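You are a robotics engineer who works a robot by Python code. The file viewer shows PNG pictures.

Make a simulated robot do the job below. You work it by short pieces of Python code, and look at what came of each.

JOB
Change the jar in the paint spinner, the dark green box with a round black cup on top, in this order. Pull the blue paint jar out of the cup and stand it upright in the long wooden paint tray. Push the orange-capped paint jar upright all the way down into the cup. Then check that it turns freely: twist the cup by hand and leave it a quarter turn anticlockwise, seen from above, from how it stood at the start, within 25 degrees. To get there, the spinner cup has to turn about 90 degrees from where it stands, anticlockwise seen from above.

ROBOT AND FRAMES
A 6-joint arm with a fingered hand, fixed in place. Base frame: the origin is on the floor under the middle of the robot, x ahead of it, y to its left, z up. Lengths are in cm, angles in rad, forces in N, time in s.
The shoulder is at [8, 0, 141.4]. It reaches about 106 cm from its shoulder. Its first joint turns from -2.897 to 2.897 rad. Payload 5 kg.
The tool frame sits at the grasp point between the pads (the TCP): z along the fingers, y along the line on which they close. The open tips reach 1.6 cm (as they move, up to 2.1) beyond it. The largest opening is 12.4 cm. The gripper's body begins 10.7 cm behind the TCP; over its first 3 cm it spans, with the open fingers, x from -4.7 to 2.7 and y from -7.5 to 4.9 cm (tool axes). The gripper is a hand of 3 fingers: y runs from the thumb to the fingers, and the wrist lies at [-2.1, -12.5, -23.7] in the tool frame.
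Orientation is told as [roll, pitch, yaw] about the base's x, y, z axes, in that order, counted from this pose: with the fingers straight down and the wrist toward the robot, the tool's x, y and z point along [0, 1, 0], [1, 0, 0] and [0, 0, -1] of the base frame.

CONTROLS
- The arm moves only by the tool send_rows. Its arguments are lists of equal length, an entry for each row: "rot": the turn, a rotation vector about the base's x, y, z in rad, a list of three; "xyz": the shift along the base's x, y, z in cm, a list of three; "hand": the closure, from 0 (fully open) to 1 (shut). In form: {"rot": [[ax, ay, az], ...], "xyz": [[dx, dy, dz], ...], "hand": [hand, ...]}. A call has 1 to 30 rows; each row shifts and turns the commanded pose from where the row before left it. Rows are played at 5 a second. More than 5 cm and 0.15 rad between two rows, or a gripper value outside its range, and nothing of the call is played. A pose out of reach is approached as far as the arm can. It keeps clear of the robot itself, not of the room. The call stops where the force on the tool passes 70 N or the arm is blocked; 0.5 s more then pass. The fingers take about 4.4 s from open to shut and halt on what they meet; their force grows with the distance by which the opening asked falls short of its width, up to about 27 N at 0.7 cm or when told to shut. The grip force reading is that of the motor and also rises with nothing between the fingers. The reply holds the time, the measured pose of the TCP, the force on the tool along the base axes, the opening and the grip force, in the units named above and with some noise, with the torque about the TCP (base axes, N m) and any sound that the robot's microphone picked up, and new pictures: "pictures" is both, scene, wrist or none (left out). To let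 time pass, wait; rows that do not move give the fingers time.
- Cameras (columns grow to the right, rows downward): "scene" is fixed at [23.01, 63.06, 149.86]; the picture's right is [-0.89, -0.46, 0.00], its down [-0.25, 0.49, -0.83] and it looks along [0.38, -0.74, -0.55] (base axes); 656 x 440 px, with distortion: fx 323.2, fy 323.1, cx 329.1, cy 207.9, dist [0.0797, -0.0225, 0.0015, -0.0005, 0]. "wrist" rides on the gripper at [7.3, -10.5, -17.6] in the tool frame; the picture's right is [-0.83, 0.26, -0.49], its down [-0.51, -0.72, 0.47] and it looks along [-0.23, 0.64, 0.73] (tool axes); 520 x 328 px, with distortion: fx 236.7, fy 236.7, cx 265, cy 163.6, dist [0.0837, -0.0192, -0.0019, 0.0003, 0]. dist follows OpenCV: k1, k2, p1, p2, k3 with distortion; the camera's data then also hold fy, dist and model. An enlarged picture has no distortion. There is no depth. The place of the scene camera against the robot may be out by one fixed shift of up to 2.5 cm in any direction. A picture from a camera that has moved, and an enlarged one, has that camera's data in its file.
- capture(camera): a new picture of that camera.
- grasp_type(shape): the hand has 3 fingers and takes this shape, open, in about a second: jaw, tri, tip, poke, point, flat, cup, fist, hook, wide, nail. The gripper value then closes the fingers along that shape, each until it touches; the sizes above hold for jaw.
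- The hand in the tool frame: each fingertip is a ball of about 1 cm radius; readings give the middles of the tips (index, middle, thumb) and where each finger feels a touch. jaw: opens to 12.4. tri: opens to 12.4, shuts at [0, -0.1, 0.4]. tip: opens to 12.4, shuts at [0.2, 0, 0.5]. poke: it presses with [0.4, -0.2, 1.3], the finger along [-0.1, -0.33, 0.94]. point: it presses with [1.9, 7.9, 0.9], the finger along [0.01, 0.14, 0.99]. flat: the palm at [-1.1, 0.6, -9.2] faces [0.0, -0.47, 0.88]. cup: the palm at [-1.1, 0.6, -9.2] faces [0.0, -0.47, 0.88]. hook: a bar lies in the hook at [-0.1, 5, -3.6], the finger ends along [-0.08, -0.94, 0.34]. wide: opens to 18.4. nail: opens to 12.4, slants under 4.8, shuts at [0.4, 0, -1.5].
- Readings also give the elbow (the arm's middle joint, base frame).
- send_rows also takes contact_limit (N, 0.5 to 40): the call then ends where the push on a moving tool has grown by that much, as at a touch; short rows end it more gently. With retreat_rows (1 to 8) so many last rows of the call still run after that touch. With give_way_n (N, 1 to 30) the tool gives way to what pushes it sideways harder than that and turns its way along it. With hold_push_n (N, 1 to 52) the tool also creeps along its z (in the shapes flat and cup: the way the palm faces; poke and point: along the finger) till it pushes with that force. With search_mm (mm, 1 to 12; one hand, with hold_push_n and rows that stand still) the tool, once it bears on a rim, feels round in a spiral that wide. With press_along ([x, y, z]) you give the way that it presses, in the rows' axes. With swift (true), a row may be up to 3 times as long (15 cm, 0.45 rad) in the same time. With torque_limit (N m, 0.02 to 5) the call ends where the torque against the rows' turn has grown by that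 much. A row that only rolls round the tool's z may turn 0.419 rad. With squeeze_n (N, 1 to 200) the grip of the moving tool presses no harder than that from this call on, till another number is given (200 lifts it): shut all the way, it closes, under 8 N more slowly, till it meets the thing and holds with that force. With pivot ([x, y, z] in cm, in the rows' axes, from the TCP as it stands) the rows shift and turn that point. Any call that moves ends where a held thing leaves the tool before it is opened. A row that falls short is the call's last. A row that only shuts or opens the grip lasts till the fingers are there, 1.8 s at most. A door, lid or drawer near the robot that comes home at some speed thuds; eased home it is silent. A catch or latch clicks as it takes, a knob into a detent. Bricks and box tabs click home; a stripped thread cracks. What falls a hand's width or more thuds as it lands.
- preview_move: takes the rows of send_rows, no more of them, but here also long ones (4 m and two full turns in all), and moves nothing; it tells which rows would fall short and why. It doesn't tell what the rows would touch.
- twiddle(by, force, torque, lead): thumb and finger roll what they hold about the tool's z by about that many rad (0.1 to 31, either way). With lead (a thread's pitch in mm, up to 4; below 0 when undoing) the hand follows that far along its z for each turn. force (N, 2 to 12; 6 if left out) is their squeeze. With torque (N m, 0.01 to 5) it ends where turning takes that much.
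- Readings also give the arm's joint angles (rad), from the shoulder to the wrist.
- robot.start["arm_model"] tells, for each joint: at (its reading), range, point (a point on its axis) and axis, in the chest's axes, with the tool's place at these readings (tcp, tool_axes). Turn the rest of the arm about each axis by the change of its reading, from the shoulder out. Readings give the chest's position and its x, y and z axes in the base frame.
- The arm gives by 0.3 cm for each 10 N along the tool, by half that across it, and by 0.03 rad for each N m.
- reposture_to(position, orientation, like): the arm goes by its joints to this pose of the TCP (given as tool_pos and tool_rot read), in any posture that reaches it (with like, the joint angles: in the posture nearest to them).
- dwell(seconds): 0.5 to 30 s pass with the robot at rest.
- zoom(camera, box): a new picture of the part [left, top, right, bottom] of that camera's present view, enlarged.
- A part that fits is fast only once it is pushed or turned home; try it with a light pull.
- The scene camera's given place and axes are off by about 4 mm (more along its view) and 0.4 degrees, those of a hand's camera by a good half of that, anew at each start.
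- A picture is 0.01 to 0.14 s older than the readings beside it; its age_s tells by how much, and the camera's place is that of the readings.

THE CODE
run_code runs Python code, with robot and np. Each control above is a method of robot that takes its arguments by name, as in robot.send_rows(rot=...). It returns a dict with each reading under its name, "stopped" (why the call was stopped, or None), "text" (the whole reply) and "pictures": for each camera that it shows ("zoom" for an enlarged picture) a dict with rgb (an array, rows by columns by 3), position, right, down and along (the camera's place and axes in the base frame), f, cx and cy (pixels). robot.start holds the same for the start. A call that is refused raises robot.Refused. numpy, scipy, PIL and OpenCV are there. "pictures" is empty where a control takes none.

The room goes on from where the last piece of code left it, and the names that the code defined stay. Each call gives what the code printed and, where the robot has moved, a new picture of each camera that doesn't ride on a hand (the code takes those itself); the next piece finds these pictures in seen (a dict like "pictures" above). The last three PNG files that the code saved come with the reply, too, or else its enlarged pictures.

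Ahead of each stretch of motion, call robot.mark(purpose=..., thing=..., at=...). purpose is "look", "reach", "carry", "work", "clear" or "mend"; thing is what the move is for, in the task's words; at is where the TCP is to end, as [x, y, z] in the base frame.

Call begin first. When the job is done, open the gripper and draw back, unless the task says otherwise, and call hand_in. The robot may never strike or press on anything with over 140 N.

Request:
begin()

```text
The code runs in /workdir/runs/start0.
time: 0.0
tool_pos: [61.79, -41.56, 106.11]
tool_rot: [0.0, 0.0, 0.0]
force: [-0.8, -0.3, 0.0]
ft_torque: [0.03, 0.0, 0.01]
gripper_width: 12.36
gripper_force: 0.0
shape: jaw
fingertips: [[0.96, 7.09, 0.33], [-1.52, 7.18, 0.56], [-0.01, -7.24, 0.33]]
joint angles: [0.815, 0.653, 0.0, 1.564, 0.459, -1.723, -0.628]
elbow: [27.28, -20.51, 111.1]
chest position: [-0.04, -0.03, 141.26]
chest axes: [[1.0, 0.0004, 0.0], [-0.0004, 1.0, 0.0001], [0.0, -0.0001, 1.0]]
at 0 s; pictures: scene
```

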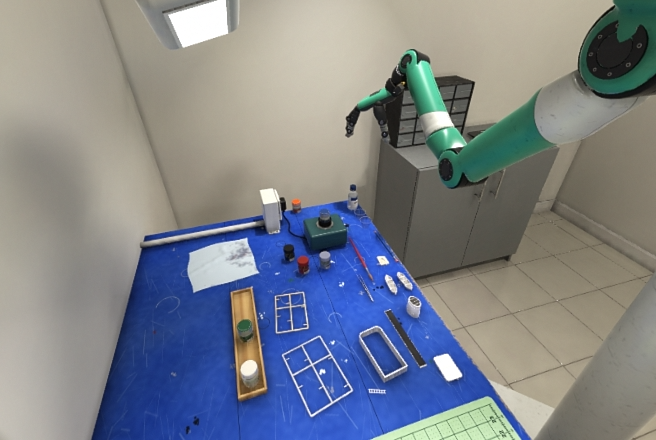

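```python
print(robot.start.keys())
for k,v in robot.start.items():
    if k not in('pictures',): print(k, v)
from PIL import Image
def save(p,name,scale=1):
    im=Image.fromarray(p['rgb'].astype('uint8'))
    if scale!=1: im=im.resize((int(im.width*scale),int(im.height*scale)),Image.LANCZOS)
    im.save(name)
def info(p): return {k:v for k,v in p.items() if k!='rgb'}
r=robot.zoom(camera='scene',box=[255,175,385,285]); z1=r['pictures']['zoom']; save(z1,'z1.png'); print(info(z1), z1['rgb'].shape)
r=robot.zoom(camera='scene',box=[180,270,360,420]); z2=r['pictures']['zoom']; save(z2,'z2.png'); print(info(z2))
r=robot.capture(camera='wrist'); w0=r['pictures']['wrist']; save(w0,'w0.png',2); print(info(w0))
```

```text
dict_keys(['stopped', 'text', 'time', 'tool_pos', 'tool_rot', 'force', 'ft_torque', 'gripper_width', 'gripper_force', 'shape', 'fingertips', 'joint angles', 'elbow', 'chest position', 'chest axes', 'pictures', 'arm_model'])
stopped None
text time: 0.0
tool_pos: [61.79, -41.56, 106.11]
tool_rot: [0.0, 0.0, 0.0]
force: [-0.8, -0.3, 0.0]
ft_torque: [0.03, 0.0, 0.01]
gripper_width: 12.36
gripper_force: 0.0
shape: jaw
fingertips: [[0.96, 7.09, 0.33], [-1.52, 7.18, 0.56], [-0.01, -7.24, 0.33]]
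joint angles: [0.815, 0.653, 0.0, 1.564, 0.459, -1.723, -0.628]
elbow: [27.28, -20.51, 111.1]
chest position: [-0.04, -0.03, 141.26]
chest axes: [[1.0, 0.0004, 0.0], [-0.0004, 1.0, 0.0001], [0.0, -0.0001, 1.0]]
time 0.0
tool_pos [61.79, -41.56, 106.11]
tool_rot [0.0, 0.0, 0.0]
force [-0.8, -0.3, 0.0]
ft_torque [0.03, 0.0, 0.01]
gripper_width 12.36
gripper_force 0.0
shape jaw
fingertips [[0.96, 7.09, 0.33], [-1.52, 7.18, 0.56], [-0.01, -7.24, 0.33]]
joint angles [0.815, 0.653, 0.0, 1.564, 0.459, -1.723, -0.628]
elbow [27.28, -20.51, 111.1]
chest position [-0.04, -0.03, 141.26]
chest axes [[1.0, 0.0004, 0.0], [-0.0004, 1.0, 0.0001], [0.0, -0.0001, 1.0]]
arm_model {'at': [0.81594, 0.65258, 0.0, 1.56451, 0.45989, -1.72247, -0.62832], 'range': [[-2.86234, 2.86234], [-1.15192, 2.16421], [0.0, 0.0], [0.03491, 2.56563], [-2.86234, 2.86234], [-2.00713, 0.95993], [-3.00197, 3.00197]], 'point': [[8.0, 0.01, 10.69], [8.0, 0.01, 0.02], [13.18, -5.5, -9.87], [27.42, -20.64, -30.55], [35.5, -29.22, -26.62], [49.19, -43.77, -11.54], [53.4, -43.78, -17.13]], 'axis': [[0.0, -0.0001, -1.0], [-0.7283, -0.6852, 0.0], [0.0, 0.0, 0.0], [-0.7283, -0.6852, 0.0], [0.547, -0.5814, 0.6023], [-0.4695, -0.8087, -0.3542], [0.6024, -0.0001, -0.7982]], 'slides': [False, False, False, False, False, False, False], 'tcp': [61.69, -41.64, -35.28], 'tool_axes': [[0.0004, 1.0, 0.0002], [1.0, -0.0004, 0.0007], [0.0007, 0.0002, -1.0]]}
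{'position': array([ 23.01,  63.06, 149.86]), 'right': array([-0.8882, -0.4595,  0.    ]), 'down': array([-0.2533,  0.4895, -0.8344]), 'along': array([ 0.3834, -0.7411, -0.5512]), 'f': 1309.3, 'cx': 364.3, 'cy': 133.0, 'age_s': 0.026} (444, 656, 3)
{'position': array([ 23.01,  63.06, 149.86]), 'right': array([-0.8882, -0.4595,  0.    ]), 'down': array([-0.2533,  0.4895, -0.8344]), 'along': array([ 0.3834, -0.7411, -0.5512]), 'f': 990.8, 'cx': 505.0, 'cy': -186.6, 'age_s': 0.026}
{'position': array([ 51.27, -34.33, 123.72]), 'right': array([ 0.2604, -0.8299,  0.4935]), 'down': array([-0.7219, -0.5067, -0.4711]), 'along': array([ 0.6411, -0.2335, -0.7311]), 'f': 236.7, 'cx': 265.0, 'cy': 163.6, 'fy': 236.7, 'dist': array([ 0.0837, -0.0192, -0.0019,  0.0003,  0.    ]), 'model': 'radial', 'age_s': 0.029}
at 0 s; pictures: z1.png, z2.png, w0.png
```

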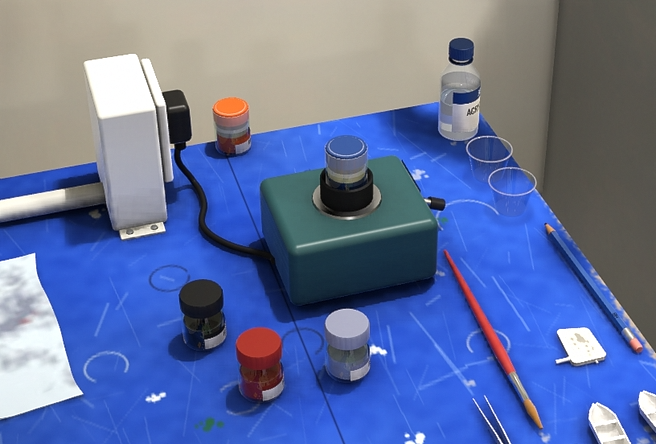

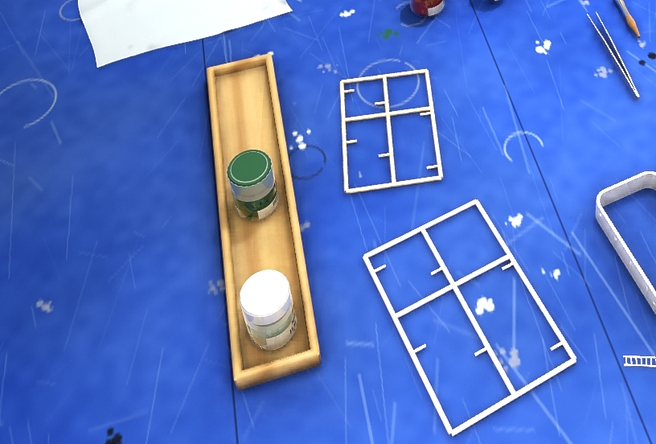

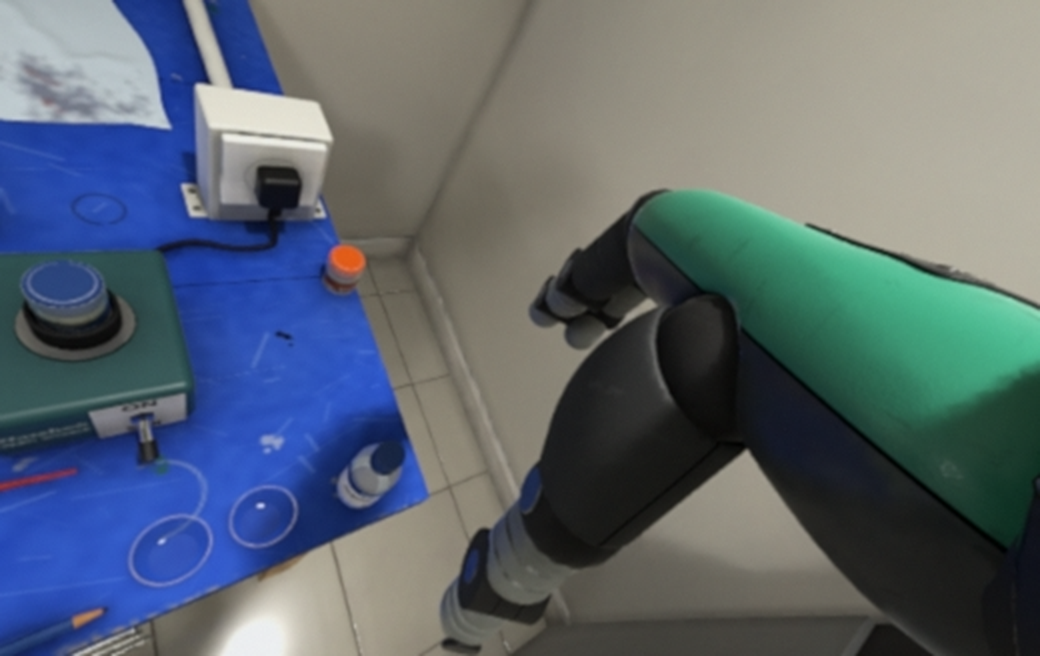

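```python
import cv2
def Z(cam,box,name):
    p=robot.zoom(camera=cam,box=box)['pictures']['zoom']; save(p,name); return p
a=Z('scene',[298,200,358,240],'a.png'); print(info(a),a['rgb'].shape)
b=Z('wrist',[0,115,110,235],'b.png'); print(info(b),b['rgb'].shape)
c=Z('wrist',[140,105,215,160],'c.png'); print(info(c),c['rgb'].shape)
```

```text
{'position': array([ 23.01,  63.06, 149.86]), 'right': array([-0.8882, -0.4595,  0.    ]), 'down': array([-0.2533,  0.4895, -0.8344]), 'along': array([ 0.3834, -0.7411, -0.5512]), 'f': 3537.7, 'cx': 339.9, 'cy': 89.6, 'age_s': 0.026} (444, 656, 3)
{'position': array([ 51.27, -34.33, 123.72]), 'right': array([ 0.2604, -0.8299,  0.4935]), 'down': array([-0.7219, -0.5067, -0.4711]), 'along': array([ 0.6411, -0.2335, -0.7311]), 'f': 668.1, 'cx': 720.5, 'cy': 132.0, 'age_s': 0.029} (327, 520, 3)
{'position': array([ 51.27, -34.33, 123.72]), 'right': array([ 0.2604, -0.8299,  0.4935]), 'down': array([-0.7219, -0.5067, -0.4711]), 'along': array([ 0.6411, -0.2335, -0.7311]), 'f': 1419.1, 'cx': 775.6, 'cy': 347.6, 'age_s': 0.029} (327, 520, 3)
at 0 s; pictures: a.png, b.png, c.png
```

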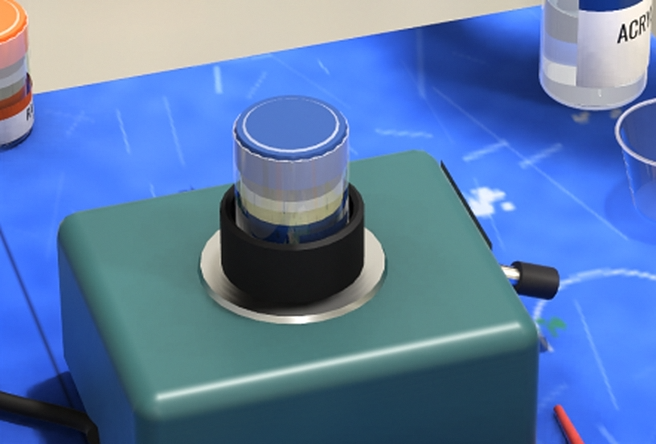

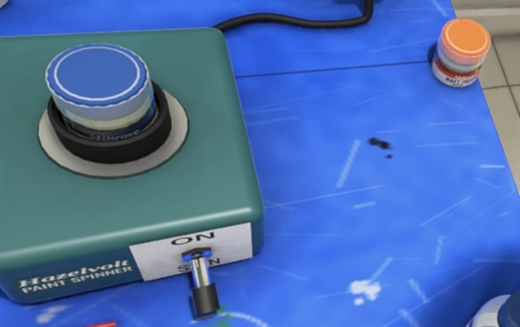

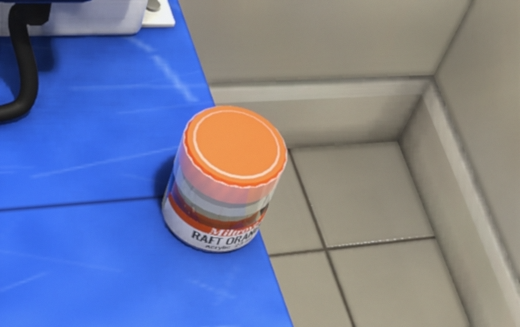

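```python
d=Z('wrist',[2,122,74,185],'d.png'); print(info(d)); save(d,'d.png',2)
e=Z('scene',[310,205,340,231],'e.png'); print(info(e)); save(e,'e.png',1.5)
f=Z('scene',[280,193,312,218],'f.png'); print(info(f));save(f,'f.png',1.5)
```

```text
{'position': array([ 51.27, -34.33, 123.72]), 'right': array([ 0.2604, -0.8299,  0.4935]), 'down': array([-0.7219, -0.5067, -0.4711]), 'along': array([ 0.6411, -0.2335, -0.7311]), 'f': 1283.8, 'cx': 1384.7, 'cy': 214.5, 'age_s': 0.029}
{'position': array([ 23.01,  63.06, 149.86]), 'right': array([-0.8882, -0.4595,  0.    ]), 'down': array([-0.2533,  0.4895, -0.8344]), 'along': array([ 0.3834, -0.7411, -0.5512]), 'f': 5112.3, 'cx': 392.9, 'cy': 62.3, 'age_s': 0.026}
{'position': array([ 23.01,  63.06, 149.86]), 'right': array([-0.8882, -0.4595,  0.    ]), 'down': array([-0.2533,  0.4895, -0.8344]), 'along': array([ 0.3834, -0.7411, -0.5512]), 'f': 5112.3, 'cx': 850.8, 'cy': 259.7, 'age_s': 0.026}
at 0 s; pictures: d.png, e.png, f.png
```

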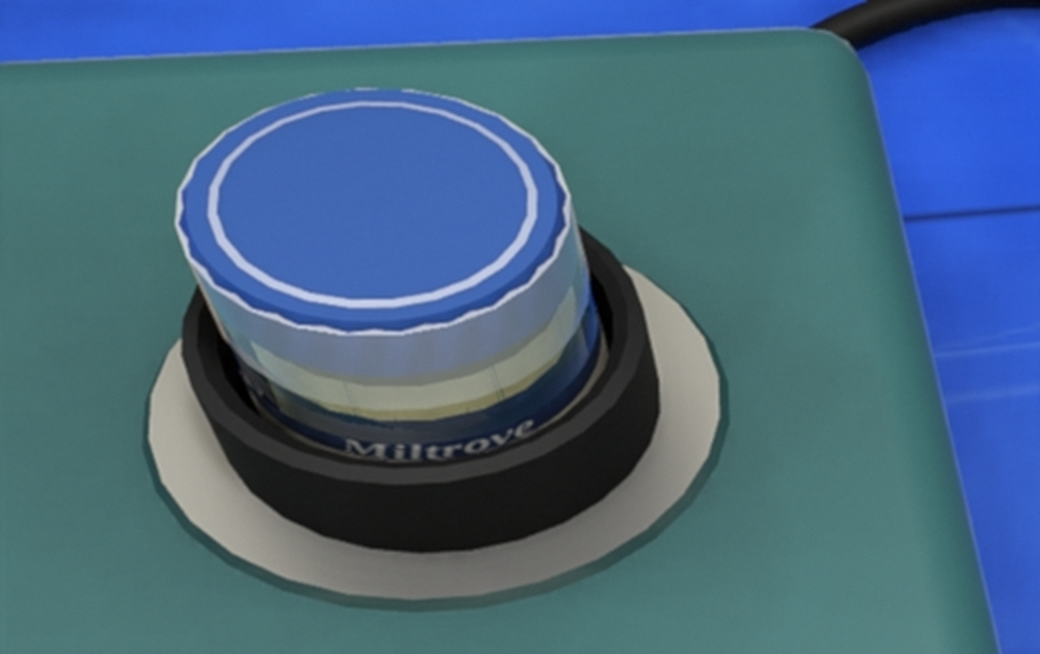

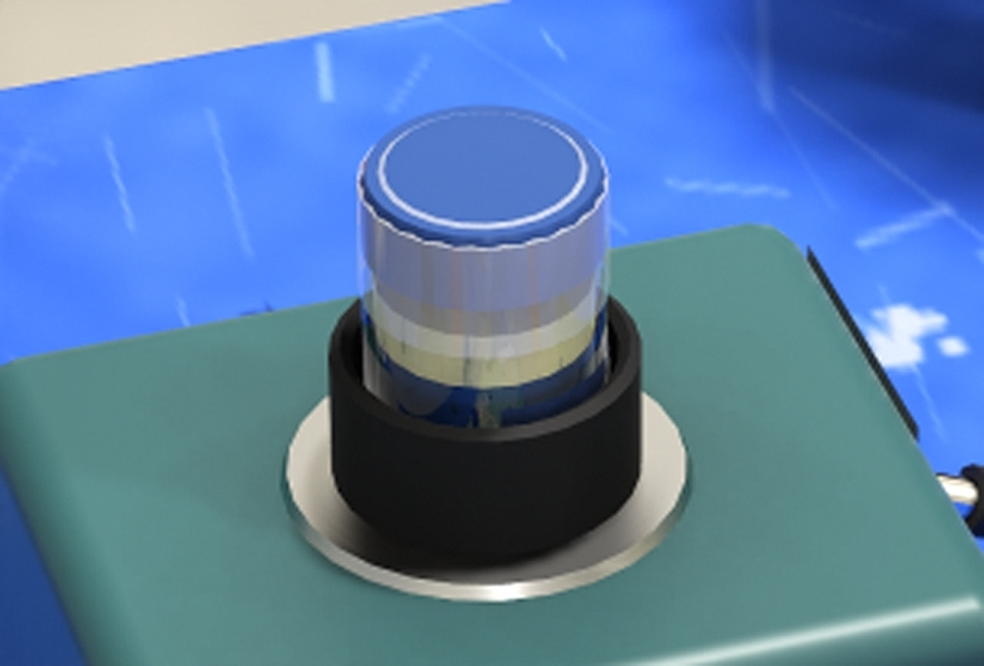

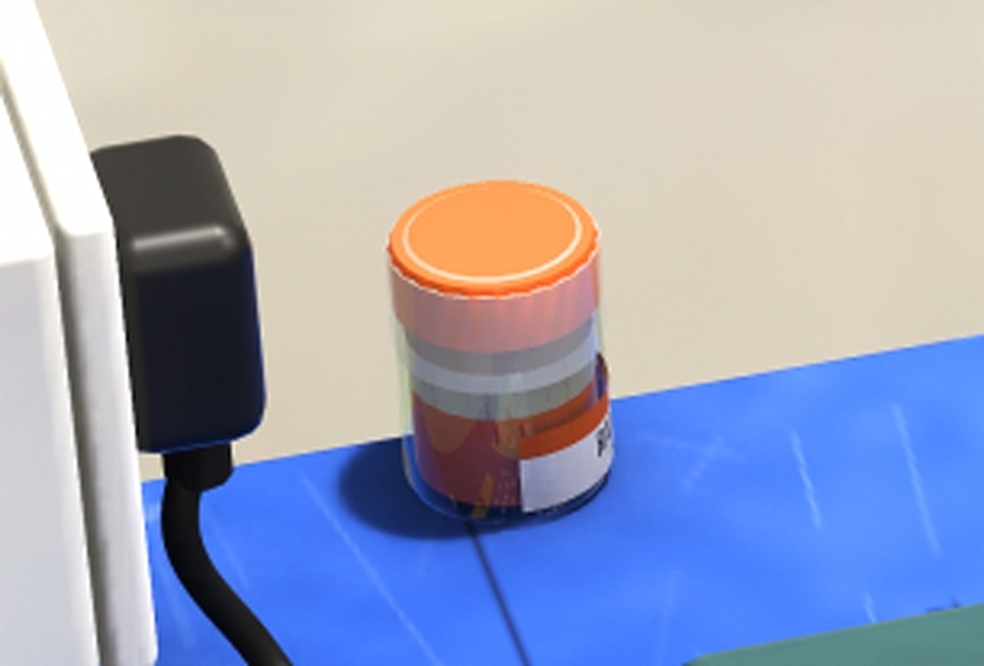

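```python
from scipy.spatial.transform import Rotation as Rot
def ray(p,u,v):
    if 'dist' in p:
        K=np.array([[p['f'],0,p['cx']],[0,p.get('fy',p['f']),p['cy']],[0,0,1]])
        x,y=cv2.undistortPoints(np.array([[[u,v]]],float),K,np.array(p['dist']))[0,0]
    else: x,y=(u-p['cx'])/p['f'],(v-p['cy'])/p['f']
    dd=x*np.array(p['right'])+y*np.array(p['down'])+np.array(p['along'])
    return np.array(p['position'],float),dd/np.linalg.norm(dd)
def proj(p,P,sh=0):
    P=np.atleast_2d(np.array(P,float))-(np.array(p['position'])+sh)
    X=np.stack([P@p['right'],P@p['down'],P@p['along']],1)
    K=np.array([[p['f'],0,p['cx']],[0,p.get('fy',p['f']),p['cy']],[0,0,1]])
    o,_=cv2.projectPoints(X,np.zeros(3),np.zeros(3),K,np.array(p.get('dist',np.zeros(5))))
    return o[:,0]
def tri(rs):
    A=np.zeros((3,3));B=np.zeros(3)
    for o,dd in rs:
        M=np.eye(3)-np.outer(dd,dd);A+=M;B+=M@o
    P=np.linalg.solve(A,B)
    return P,[np.round((np.eye(3)-np.outer(dd,dd))@(P-o),2) for o,dd in rs]
def onz(p,u,v,z,sh=0):
    o,dd=ray(p,u,v); o=o+sh; return o+dd*(z-o[2])/dd[2]
np.set_printoptions(precision=3,suppress=True)
print(tri([ray(d,186.5,102),ray(e,322,112.7)]))
print(tri([ray(c,236,144),ray(f,328.7,154.7)]))
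print('white spot',tri([ray(b,365,291),ray(a,484,202)]))
R0=np.array([[0,1,0],[1,0,0],[0,0,-1]],float).T
def Rtool(rpy): return Rot.from_euler('xyz',rpy).as_matrix()@R0
s=robot.start
tips=np.array(s['tool_pos'])+np.array(s['fingertips'])@Rtool(s['tool_rot']).T
g=Z('scene',[330,80,430,150],'g.png')
pp=proj(g,tips); print(tips,pp)
im=g['rgb'].copy()
for q in pp: cv2.circle(im,(int(q[0]),int(q[1])),3,(255,0,0),-1)
Image.fromarray(im).resize((1312,888)).save('g.png')
```

```text
(array([ 65.572, -16.462,  88.819]), [array([0.26, 0.04, 0.12]), array([-0.26, -0.04, -0.12])])
(array([ 83.698, -26.604,  81.637]), [array([0.32, 0.03, 0.25]), array([-0.32, -0.03, -0.25])])
white spot (array([ 65.446, -30.591,  77.133]), [array([0.22, 0.05, 0.07]), array([-0.22, -0.05, -0.07])])
[[ 68.88 -40.6  105.78]
 [ 68.97 -43.08 105.55]
 [ 54.55 -41.57 105.78]] [[124.6   365.673]
 [140.802 355.129]
 [369.293 404.347]]
at 0 s; pictures: g.png
```

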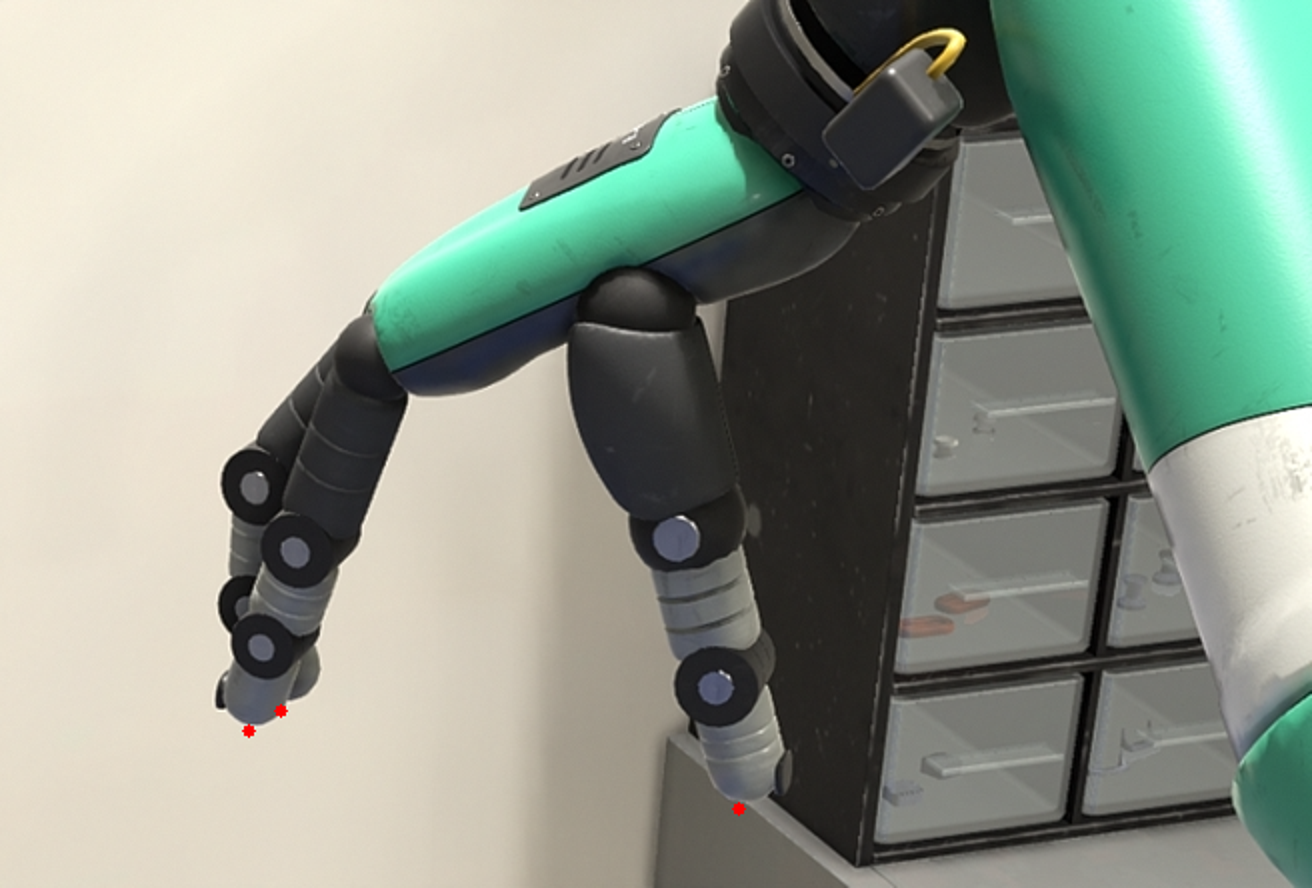

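```python
from scipy.optimize import least_squares
obs=np.array([[255,695],[290,672],[742,767]])/2
pairs=[(d,(186.5,102),e,(322,112.7)),(c,(236,144),f,(328.7,154.7)),(b,(365,291),a,(484,202))]
def res(sh):
    r=list(((proj(g,tips,sh)-obs)/g['f']*118).ravel())
    for p1,u1,p2,u2 in pairs:
        o,dd=ray(p2,*u2); P,er=tri([ray(p1,*u1),(o+sh,dd)]); r+=list(er[0])
    return np.r_[r,sh*0.05]
SH=least_squares(res,np.zeros(3),diff_step=None,x_scale=1,jac='3-point').x; print(SH)
def sray(p,u,v):
    o,dd=ray(p,u,v); return o+SH,dd
for p1,u1,p2,u2 in pairs: print(tri([ray(p1,*u1),sray(p2,*u2)]))
t1=Z('scene',[215,280,290,350],'t1.png'); print(info(t1)); save(t1,'t1.png',1.5)
t2=Z('scene',[220,350,290,410],'t2.png'); print(info(t2)); save(t2,'t2.png',1.5)
h=Z('wrist',[70,30,210,160],'h.png'); save(h,'h.png',2);print(info(h))
```

```text
[-0.381  1.259 -0.654]
(array([ 65.805, -15.953,  87.66 ]), [array([0.06, 0.01, 0.03]), array([-0.06, -0.01, -0.03])])
(array([ 84.306, -26.423,  80.335]), [array([0.08, 0.01, 0.06]), array([-0.08, -0.01, -0.06])])
(array([ 65.752, -30.503,  75.592]), [array([0.08, 0.02, 0.03]), array([-0.08, -0.02, -0.03])])
{'position': array([ 23.01,  63.06, 149.86]), 'right': array([-0.888, -0.46 ,  0.   ]), 'down': array([-0.253,  0.489, -0.834]), 'along': array([ 0.383, -0.741, -0.551]), 'f': 2089.7, 'cx': 815.8, 'cy': -459.6, 'age_s': 0.026}
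{'position': array([ 23.01,  63.06, 149.86]), 'right': array([-0.888, -0.46 ,  0.   ]), 'down': array([-0.253,  0.489, -0.834]), 'along': array([ 0.383, -0.741, -0.551]), 'f': 2498.2, 'cx': 886.4, 'cy': -1073.1, 'age_s': 0.026}
{'position': array([ 51.27, -34.33, 123.72]), 'right': array([ 0.26 , -0.83 ,  0.493]), 'down': array([-0.722, -0.507, -0.471]), 'along': array([ 0.641, -0.234, -0.731]), 'f': 612.4, 'cx': 570.7, 'cy': 335.5, 'age_s': 0.029}
at 0 s; pictures: t1.png, t2.png, h.png
```

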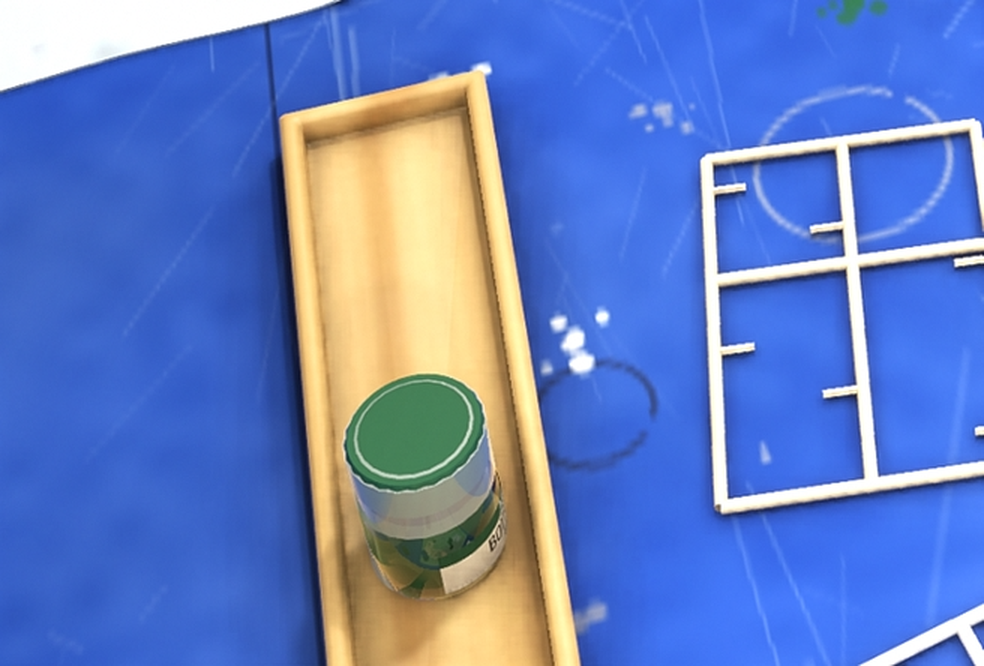

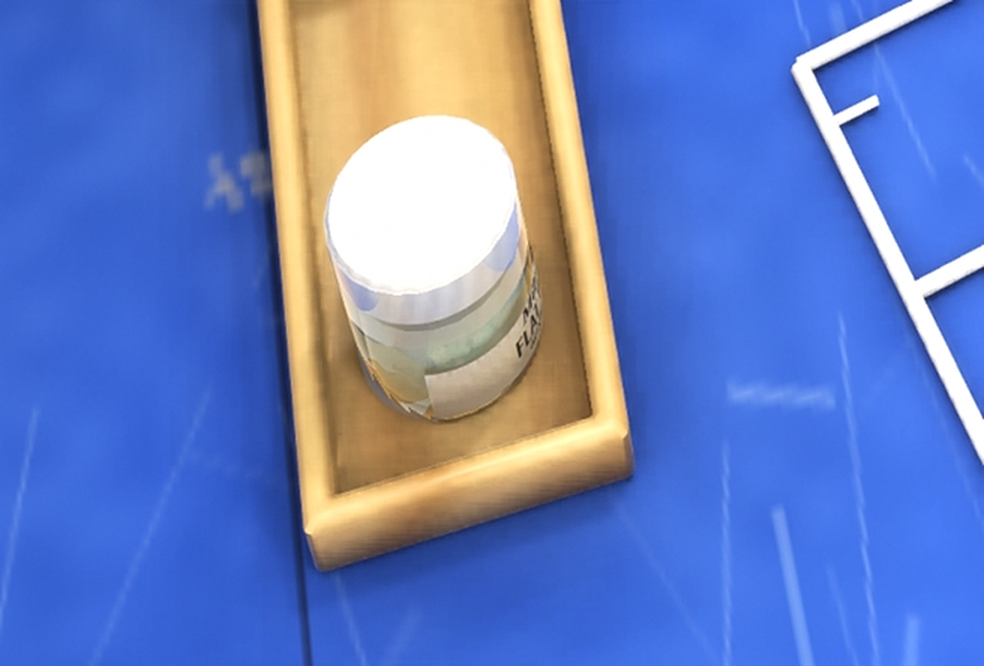

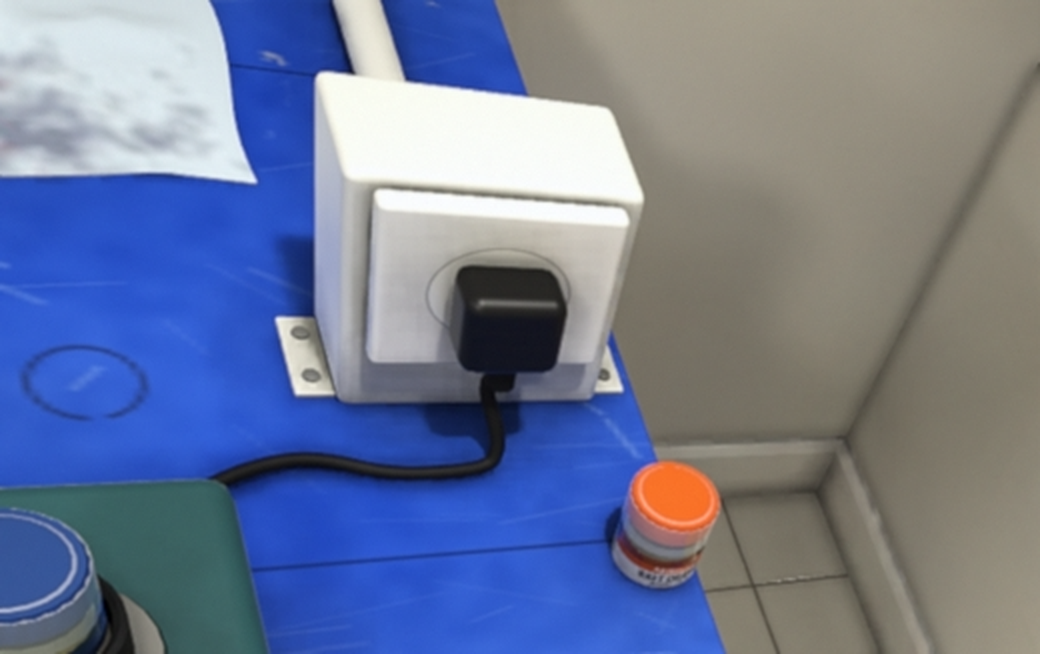

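```python
ZT=75.5
print('ring on table',tri([ray(h,85/2,382/2),sray(z1,169,278)]))
print('screw',tri([ray(h,300/2,331/2),sray(z1,130,233)]),tri([ray(h,311/2,375/2),sray(z1,155,229)]))
print('sock top', tri([ray(h,317/2,72/2),sray(z1,91,99)]),tri([ray(h,610/2,108/2),sray(z1,84,61)]),tri([ray(h,642/2,197/2),sray(z1,136,54)]),tri([ray(h,345/2,180/2),sray(z1,150,92)]))
print('plug',tri([ray(h,565/2,305/2),sray(z1,183,91)]),tri([ray(h,468/2,302/2),sray(z1,189,108)]))
for nm,p,uv in [('far L',t1,(281,116)),('far R',t1,(484,70)),('near L',t2,(305,533)),('near R',t2,(628,432))]:
    print(nm,onz(p,uv[0]/1.5,uv[1]/1.5,ZT+1.8,SH))
print('near bottom',onz(t2,318/1.5,573/1.5,ZT,SH),onz(t2,634/1.5,477/1.5,ZT,SH))
print('floor far',onz(t1,307/1.5,146/1.5,ZT+.5,SH),onz(t1,467/1.5,110/1.5,ZT+.5,SH))
print('green',onz(t1,414/1.5,429/1.5,ZT+5.4,SH),'white',onz(t2,421/1.5,203/1.5,ZT+5.4,SH))
for nm,uv in [('black',(201,293)),('red',(259,341)),('lav',(347,322))]: print(nm,onz(z1,*uv,ZT+4.9,SH))
print('bottle',tri([ray(w0,388/2,456/2),sray(z1,461,43)]))
# circles on the spinner
def circ(C,r,n=60):
    t=np.linspace(0,2*np.pi,n); return np.array(C)+np.stack([r*np.cos(t),r*np.sin(t),0*t],1)
def overlay(p,curves,name,sh=0,scale=2,pts=None):
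    im=cv2.resize(p['rgb'],None,fx=scale,fy=scale,interpolation=cv2.INTER_CUBIC)
    for cu in curves:
        for q in (proj(p,cu,sh)+.5)*scale-.5: cv2.circle(im,(int(round(q[0])),int(round(q[1]))),1,(255,0,0),-1)
    if pts is not None:
        for q in (proj(p,pts,sh)+.5)*scale-.5: cv2.circle(im,(int(round(q[0])),int(round(q[1]))),4,(255,255,0),-1)
    Image.fromarray(im).save(name)
B=np.array([65.8,-15.95,87.66])
cs=[circ(B,1.48),circ(B-[0,0,.15],1.78),circ(B-[0,0,3.2],2.28),circ(B-[0,0,5.2],2.28),circ(B-[0,0,5.3],3.0)]
overlay(d,cs,'o1.png'); overlay(e,cs,'o2.png',SH)
```

```text
ring on table (array([78.445, -6.515, 75.449]), [array([0.06, 0.01, 0.04]), array([-0.06, -0.01, -0.04])])
screw (array([85.124, -9.945, 75.726]), [array([-0., -0., -0.]), array([0., 0., 0.])]) (array([ 83.502, -11.542,  75.68 ]), [array([-0.01, -0.  , -0.01]), array([0.01, 0.  , 0.01])])
sock top (array([86.833, -9.867, 88.864]), [array([0.65, 0.03, 0.66]), array([-0.65, -0.03, -0.66])]) (array([ 93.602, -16.667,  88.005]), [array([ 0.08, -0.  ,  0.09]), array([-0.08,  0.  , -0.09])]) (array([ 90.154, -19.976,  88.009]), [array([0.05, 0.  , 0.06]), array([-0.05, -0.  , -0.06])]) (array([ 83.173, -13.351,  88.807]), [array([0.61, 0.05, 0.57]), array([-0.61, -0.05, -0.57])])
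plug (array([ 85.294, -20.011,  85.465]), [array([-0.07, -0.  , -0.06]), array([0.07, 0.  , 0.06])]) (array([ 83.003, -17.67 ,  85.518]), [array([-0.02, -0.  , -0.01]), array([0.02, 0.  , 0.01])])
far L [77.614 19.505 77.3  ]
far R [73.372 15.251 77.3  ]
near L [56.293 40.853 77.3  ]
near R [52.061 36.554 77.3  ]
near bottom [56.428 40.73  75.5  ] [52.176 36.513 75.5  ]
floor far [77.104 19.249 76.   ] [73.722 15.897 76.   ]
green [64.667 28.291 80.9  ] white [56.698 36.211 80.9  ]
black [71.426 -1.412 80.4  ]
red [64.349  1.286 80.4  ]
lav [59.362 -3.742 80.4  ]
bottle (array([ 65.273, -38.943,  86.115]), [array([0.15, 0.03, 0.05]), array([-0.15, -0.03, -0.05])])
at 0 s; pictures: o1.png, o2.png
```

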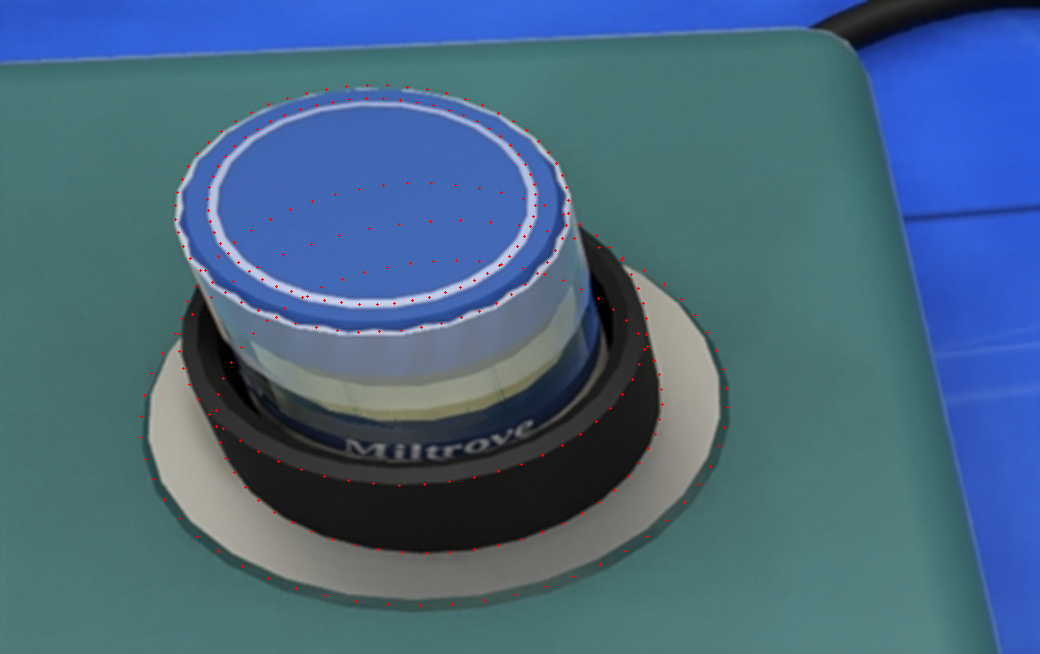

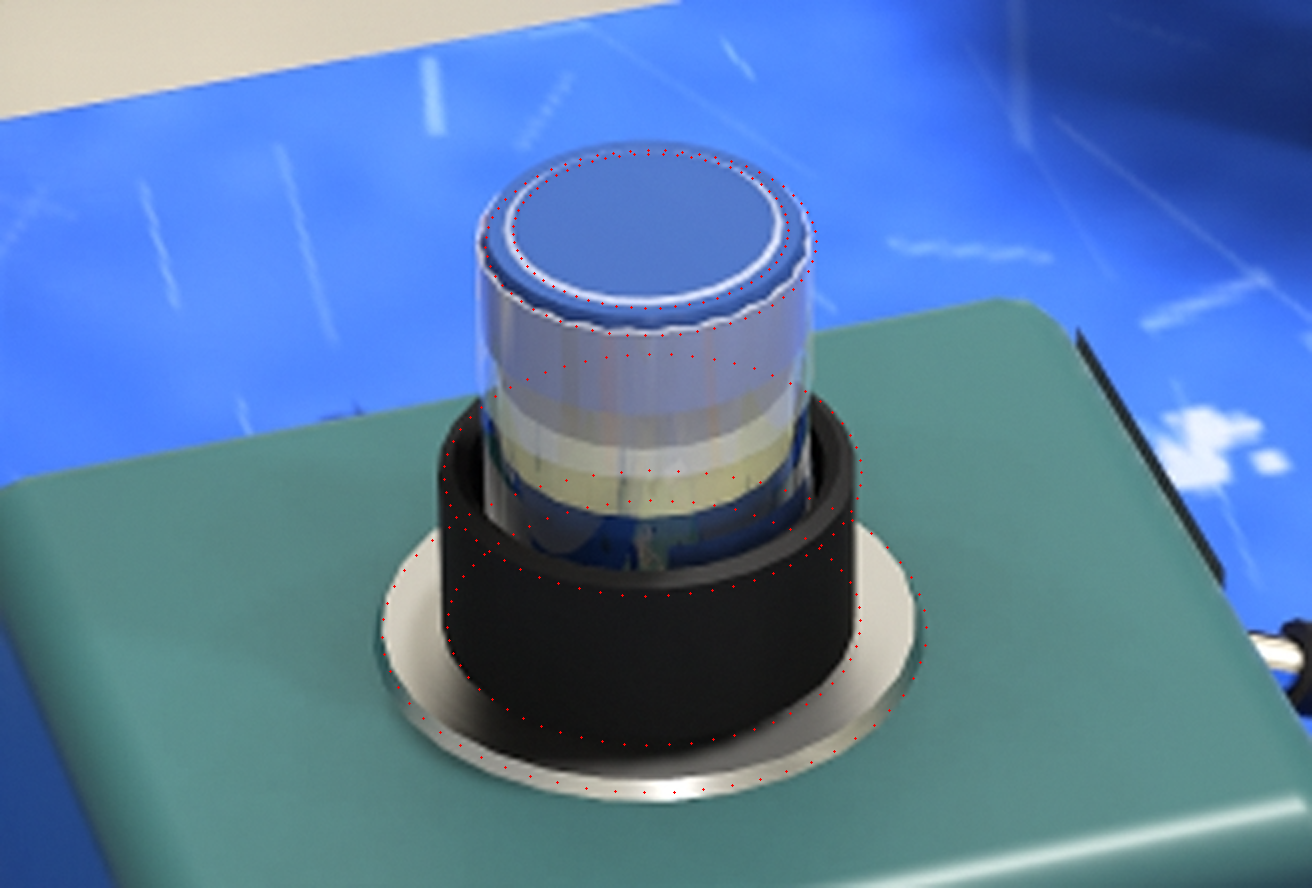

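```python
am=robot.start['arm_model']; CH=np.array([0,0,141.4])
def fk(q):
    T=np.eye(4); pts=[]
    for i in range(7):
        ax=np.array(am['axis'][i]); p=np.array(am['point'][i])
        pts.append((T@np.r_[p,1])[:3]+CH)
        if np.linalg.norm(ax)<.5: continue
        R=Rot.from_rotvec(ax/np.linalg.norm(ax)*(q[i]-am['at'][i])).as_matrix()
        M=np.eye(4);M[:3,:3]=R;M[:3,3]=p-R@p;T=T@M
    return (T@np.r_[am['tcp'],1])[:3]+CH, T[:3,:3]@np.array(am['tool_axes']).T, np.array(pts)
idx=[0,1,3,4,5,6]; rg=np.array(am['range'])[idx]
def ik(P,R,q0=None):
    q0=np.array(am['at'] if q0 is None else q0,float)
    def rs(x):
        q=q0.copy();q[idx]=x;p,r,_=fk(q)
        return np.r_[p-P,30*Rot.from_matrix(r@R.T).as_rotvec()]
    s=least_squares(rs,np.clip(q0[idx],rg[:,0]+1e-4,rg[:,1]-1e-4),bounds=(rg[:,0],rg[:,1]))
    q=q0.copy();q[idx]=s.x;return q,np.linalg.norm(s.fun)
for nm,P in [('cup',[65.8,-15.95,84]),('cuphi',[65.8,-15.95,95]),('tray',[71.3,21.6,80.3]),('orange',[84.3,-26.4,79.8])]:
    print(nm)
    for yaw in range(-120,121,15):
        q,er=ik(np.array(P),Rtool([0,0,np.radians(yaw)]))
        if er<3: print(' ',yaw,q,round(er,2),fk(q)[2][3])
```

```text
cup
  -120 [ 0.065  0.557  0.     1.106 -0.611 -1.916  1.891] 0.0 [ 33.257  -1.65  108.293]
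  -105 [ 0.057  0.463  0.     1.26  -0.653 -1.816  1.642] 0.0 [ 30.046  -1.245 106.058]
  -90 [ 0.062  0.376  0.     1.396 -0.65  -1.694  1.4  ] 0.0 [ 26.878  -1.173 104.268]
  -75 [ 0.085  0.299  0.     1.51  -0.602 -1.56   1.154] 0.0 [ 23.931  -1.346 102.918]
  -60 [ 0.124  0.235  0.     1.599 -0.506 -1.427  0.891] 0.0 [ 21.419  -1.673 101.984]
  -45 [ 0.18   0.191  0.     1.658 -0.362 -1.312  0.602] 0.0 [ 19.572  -2.103 101.424]
  -30 [ 0.247  0.17   0.     1.686 -0.175 -1.234  0.282] 0.0 [ 18.586  -2.663 101.185]
  -15 [ 0.316  0.175  0.     1.68   0.035 -1.21  -0.056] 0.0 [ 18.551  -3.45  101.236]
  0 [ 0.38   0.204  0.     1.641  0.238 -1.243 -0.386] 0.0 [ 19.413  -4.554 101.583]
  15 [ 0.43   0.256  0.     1.571  0.408 -1.322 -0.691] 0.0 [ 21.019  -5.973 102.269]
  30 [ 0.464  0.325  0.     1.473  0.532 -1.426 -0.965] 0.0 [ 23.186  -7.596 103.346]
  45 [ 0.48   0.406  0.     1.35   0.612 -1.54  -1.216] 0.0 [ 25.752  -9.243 104.851]
  60 [ 0.48   0.496  0.     1.208  0.648 -1.651 -1.456] 0.0 [ 28.593 -10.729 106.798]
  75 [ 0.467  0.592  0.     1.047  0.642 -1.748 -1.694] 0.0 [ 31.609 -11.905 109.191]
  90 [ 0.443  0.694  0.     0.868  0.597 -1.824 -1.938] 0.0 [ 34.722 -12.675 112.042]
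  105 [ 0.41   0.803  0.     0.665  0.515 -1.866 -2.191] 0.0 [ 37.899 -13.008 115.447]
  120 [ 0.372  0.94   0.     0.396  0.402 -1.845 -2.458] 0.0 [ 41.403 -13.021 120.148]
cuphi
  -105 [ 0.058  0.509  0.     1.478 -0.715 -2.007  1.463] 0.57 [ 31.649  -1.361 107.114]
  -90 [ 0.062  0.438  0.     1.605 -0.69  -1.907  1.227] 0.0 [ 29.153  -1.315 105.52 ]
  -75 [ 0.085  0.369  0.     1.714 -0.618 -1.786  0.996] 0.0 [ 26.606  -1.573 104.146]
  -60 [ 0.124  0.312  0.     1.8   -0.503 -1.672  0.757] 0.0 [ 24.393  -2.045 103.143]
  -45 [ 0.18   0.272  0.     1.86  -0.35  -1.577  0.503] 0.0 [ 22.727  -2.677 102.51 ]
  -30 [ 0.247  0.253  0.     1.887 -0.166 -1.514  0.233] 0.0 [ 21.789  -3.469 102.23 ]
  -15 [ 0.316  0.257  0.     1.881  0.033 -1.493 -0.046] 0.0 [ 21.669  -4.47  102.29 ]
  0 [ 0.38   0.284  0.     1.842  0.225 -1.517 -0.321] 0.0 [ 22.334  -5.72  102.693]
  15 [ 0.43   0.331  0.     1.773  0.394 -1.577 -0.582] 0.0 [ 23.653  -7.182 103.455]
  30 [ 0.464  0.393  0.     1.678  0.529 -1.662 -0.827] 0.0 [ 25.467  -8.738 104.59 ]
  45 [ 0.48   0.465  0.     1.562  0.624 -1.761 -1.059] 0.0 [ 27.629 -10.221 106.092]
  60 [ 0.48   0.543  0.     1.432  0.679 -1.865 -1.287] 0.0 [ 30.015 -11.47  107.929]
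  75 [ 0.467  0.624  0.     1.291  0.693 -1.966 -1.517] 0.0 [ 32.51  -12.359 110.046]
  90 [ 0.441  0.717  0.     1.097  0.66  -2.007 -1.769] 1.66 [ 35.355 -12.903 112.731]
tray
  -105 [-0.486  0.999  0.     0.202 -0.456 -1.61   2.388] 2.47 [ 40.751  17.317 122.294]
  -90 [-0.508  0.985  0.     0.202 -0.553 -1.532  2.198] 0.5 [ 40.122  17.881 121.753]
  -75 [-0.519  0.744  0.     0.674 -0.622 -1.6    1.867] 0.0 [ 34.931  15.374 113.551]
  -60 [-0.516  0.605  0.     0.923 -0.646 -1.533  1.59 ] 0.0 [ 31.37   13.271 109.545]
  -45 [-0.5    0.502  0.     1.098 -0.623 -1.424  1.323] 0.0 [ 28.567  11.232 106.936]
  -30 [-0.468  0.422  0.     1.225 -0.55  -1.3    1.047] 0.0 [ 26.394   9.3   105.179]
  -15 [-0.422  0.366  0.     1.311 -0.423 -1.182  0.747] 0.0 [ 24.916   7.6   104.08 ]
  0 [-0.366  0.335  0.     1.356 -0.245 -1.091  0.412] 0.0 [ 24.246   6.224 103.532]
  15 [-0.305  0.332  0.     1.361 -0.03  -1.048  0.05 ] 0.0 [ 24.485   5.191 103.48 ]
  30 [-0.247  0.357  0.     1.324  0.189 -1.062 -0.316] 0.0 [ 25.66    4.456 103.918]
  45 [-0.198  0.408  0.     1.247  0.379 -1.124 -0.658] 0.0 [ 27.7     3.964 104.892]
  60 [-0.163  0.483  0.     1.129  0.52  -1.215 -0.969] 0.0 [ 30.464   3.708 106.495]
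  75 [-0.144  0.581  0.     0.966  0.609 -1.311 -1.255] 0.0 [ 33.813   3.735 108.895]
  90 [-0.138  0.709  0.     0.738  0.651 -1.389 -1.535] 0.0 [ 37.744   4.145 112.503]
  105 [-0.146  0.981  0.     0.202  0.663 -1.33  -1.899] 0.05 [ 44.306   5.347 121.635]
  120 [-0.166  0.996  0.     0.202  0.601 -1.432 -2.081] 2.07 [ 44.476   6.118 122.18 ]
orange
  -75 [ 0.213  0.985  0.     0.202 -0.701 -0.938  1.444] 2.62 [ 43.948  -7.764 121.789]
  -60 [ 0.242  0.977  0.     0.202 -0.645 -0.794  1.175] 0.92 [ 43.557  -8.753 121.496]
  -45 [ 0.282  0.891  0.     0.374 -0.449 -0.733  0.759] 0.0 [ 41.388  -9.658 118.402]
  -30 [ 0.329  0.833  0.     0.489 -0.183 -0.694  0.297] 0.0 [ 39.579 -10.787 116.435]
  -15 [ 0.377  0.872  0.     0.412  0.116 -0.644 -0.185] 0.0 [ 39.908 -12.64  117.757]
  0 [ 0.419  0.976  0.     0.202  0.434 -0.61  -0.703] 0.69 [ 41.431 -14.892 121.461]
  15 [ 0.45   0.984  0.     0.202  0.606 -0.723 -1.071] 2.32 [ 41.094 -15.97  121.735]
at 0 s; pictures: none, as the robot has not moved
```

```python
from scipy.interpolate import splprep, splev
S={'p':np.array(robot.start['tool_pos'],float),'yaw':0.0,'h':0.0,'r':robot.start}
def show(r):
    print(r['text'])
def bez(ctrl,n=400):
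    ctrl=np.array(ctrl,float); t=np.linspace(0,1,n)[:,None]
    from math import comb
    m=len(ctrl)-1
    return sum(comb(m,i)*t**i*(1-t)**(m-i)*ctrl[i] for i in range(m+1))
def mkrows(ctrl,yaw=None,hand=None,n=10,hspan=(0,1),yspan=(0,1),ease=True):
    yaw=S['yaw'] if yaw is None else yaw; hand=S['h'] if hand is None else hand
    C=bez([S['p']]+list(ctrl)); L=np.r_[0,np.cumsum(np.linalg.norm(np.diff(C,axis=0),axis=1))]
    t=np.linspace(0,1,n+1); s=(1-np.cos(np.pi*t))/2 if ease else t
    P=np.stack([np.interp(s*L[-1],L,C[:,k]) for k in range(3)],1) if L[-1]>1e-9 else np.repeat(C[:1],n+1,0)
    Y=S['yaw']+(yaw-S['yaw'])*np.clip((s-yspan[0])/(yspan[1]-yspan[0]),0,1)
    H=S['h']+(hand-S['h'])*np.clip((t-hspan[0])/(hspan[1]-hspan[0]),0,1)
    rows=dict(xyz=np.diff(P,axis=0).tolist(),rot=[[0,0,float(v)] for v in np.diff(Y)],hand=[float(v) for v in H[1:]])
    return rows,P,Y,H
def go(ctrl,yaw=None,hand=None,n=10,hspan=(0,1),yspan=(0,1),ease=True,**kw):
    rows,P,Y,H=mkrows(ctrl,yaw,hand,n,hspan,yspan,ease)
    r=robot.send_rows(**rows,**kw)
    S.update(p=P[-1].copy(),yaw=Y[-1],h=H[-1],r=r)
    if r['stopped']: S['p']=np.array(r['tool_pos'],float); print('STOPPED',r['stopped'])
    show(r); return r
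def tipsb(r): return np.array(r['tool_pos'])+np.array(r['fingertips'])@Rtool(r['tool_rot']).T
YW=np.radians(-30); Rg=Rtool([0,0,YW])
hov=np.array([65.8,-15.95,93.0])+0.3*Rg[:,0]
rows,P,Y,H=mkrows([hov+[0,0,10],hov],YW,0.45,n=14)
print(robot.preview_move(**rows)['text'])
robot.mark(purpose='reach',thing='blue paint jar',at=[float(hov[0]),float(hov[1]),87.4])
r=go([hov+[0,0,10],hov],YW,0.45,n=14,pictures='wrist')
w1=r['pictures']['wrist']; overlay(w1,cs,'o1.png',pts=tipsb(r)); print(proj(w1,B))
```

```text
every row is in reach
fingertips at the last pose, as now bent (base frame): [[72.4, -18.6, 92.5], [71.3, -20.8, 92.4], [59.6, -12.2, 92.7]]
time: 3.3
tool_pos: [65.76, -15.85, 92.8]
tool_rot: [0.0, -0.001, -0.519]
force: [0.4, -0.2, -0.5]
ft_torque: [-0.01, -0.03, -0.01]
gripper_width: 6.36
gripper_force: 0.1
shape: jaw
fingertips: [[0.84, 4.1, 0.55], [-1.52, 4.25, 0.43], [-0.04, -4.08, 0.36]]
joint angles: [0.244, 0.229, 0.0, 1.857, -0.166, -1.461, 0.241]
elbow: [20.87, -3.09, 101.82]
joints allow a turn about the tool's z of: [1.222, -1.92]
chest position: [-0.04, -0.02, 141.26]
chest axes: [[1.0, 0.0004, 0.0], [-0.0004, 1.0, 0.0], [0.0, 0.0, 1.0]]
[[244.978 228.002]]
at 3 s; pictures: scene, o1.png
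```

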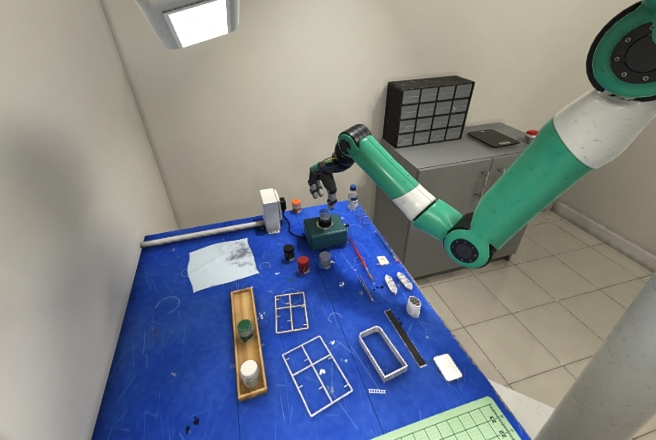

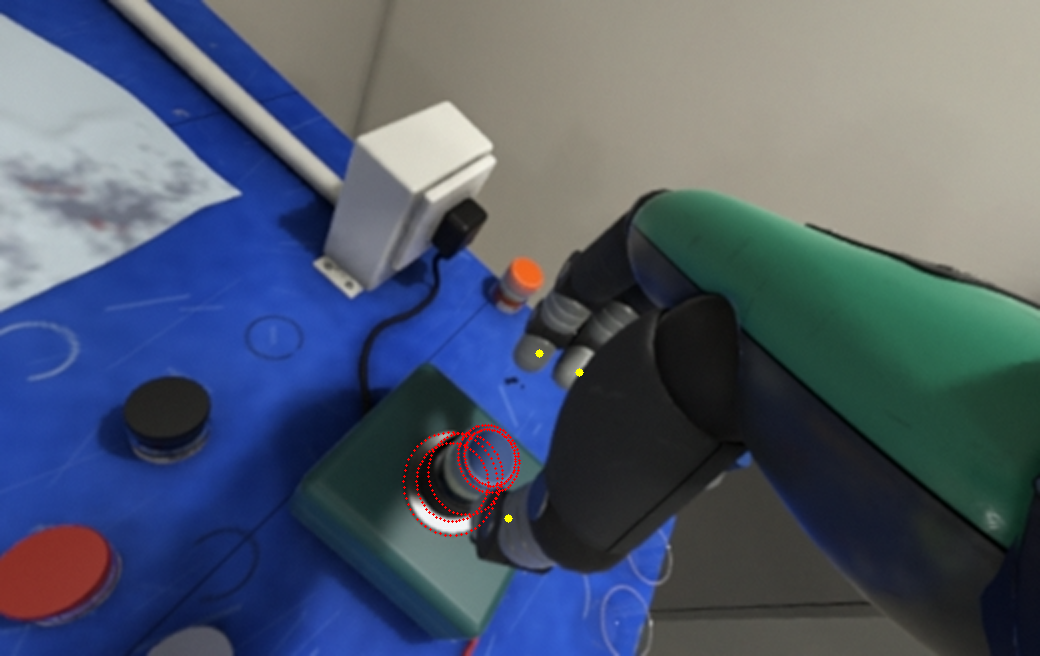

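```python
r1=r
d2=Z('wrist',[190,200,290,275],'d2.png'); overlay(d2,cs,'d2.png')
c2=Z('wrist',[215,120,335,200],'c2.png'); O=np.array([84.3,-26.42,80.33]); overlay(c2,[circ(O,1.46)],'c2.png',pts=tipsb(r))
e2=Z('scene',[290,175,365,230],'e2.png'); overlay(e2,cs[:1],'e2.png',SH,pts=tipsb(r))
print(info(d2))
```

```text
{'position': array([ 60.31,  -4.14, 110.33]), 'right': array([-0.183, -0.851,  0.492]), 'down': array([-0.879, -0.083, -0.47 ]), 'along': array([ 0.441, -0.519, -0.733]), 'f': 1051.8, 'cx': 369.5, 'cy': -160.5, 'age_s': 0.017}
at 3 s; pictures: d2.png, c2.png, e2.png
```

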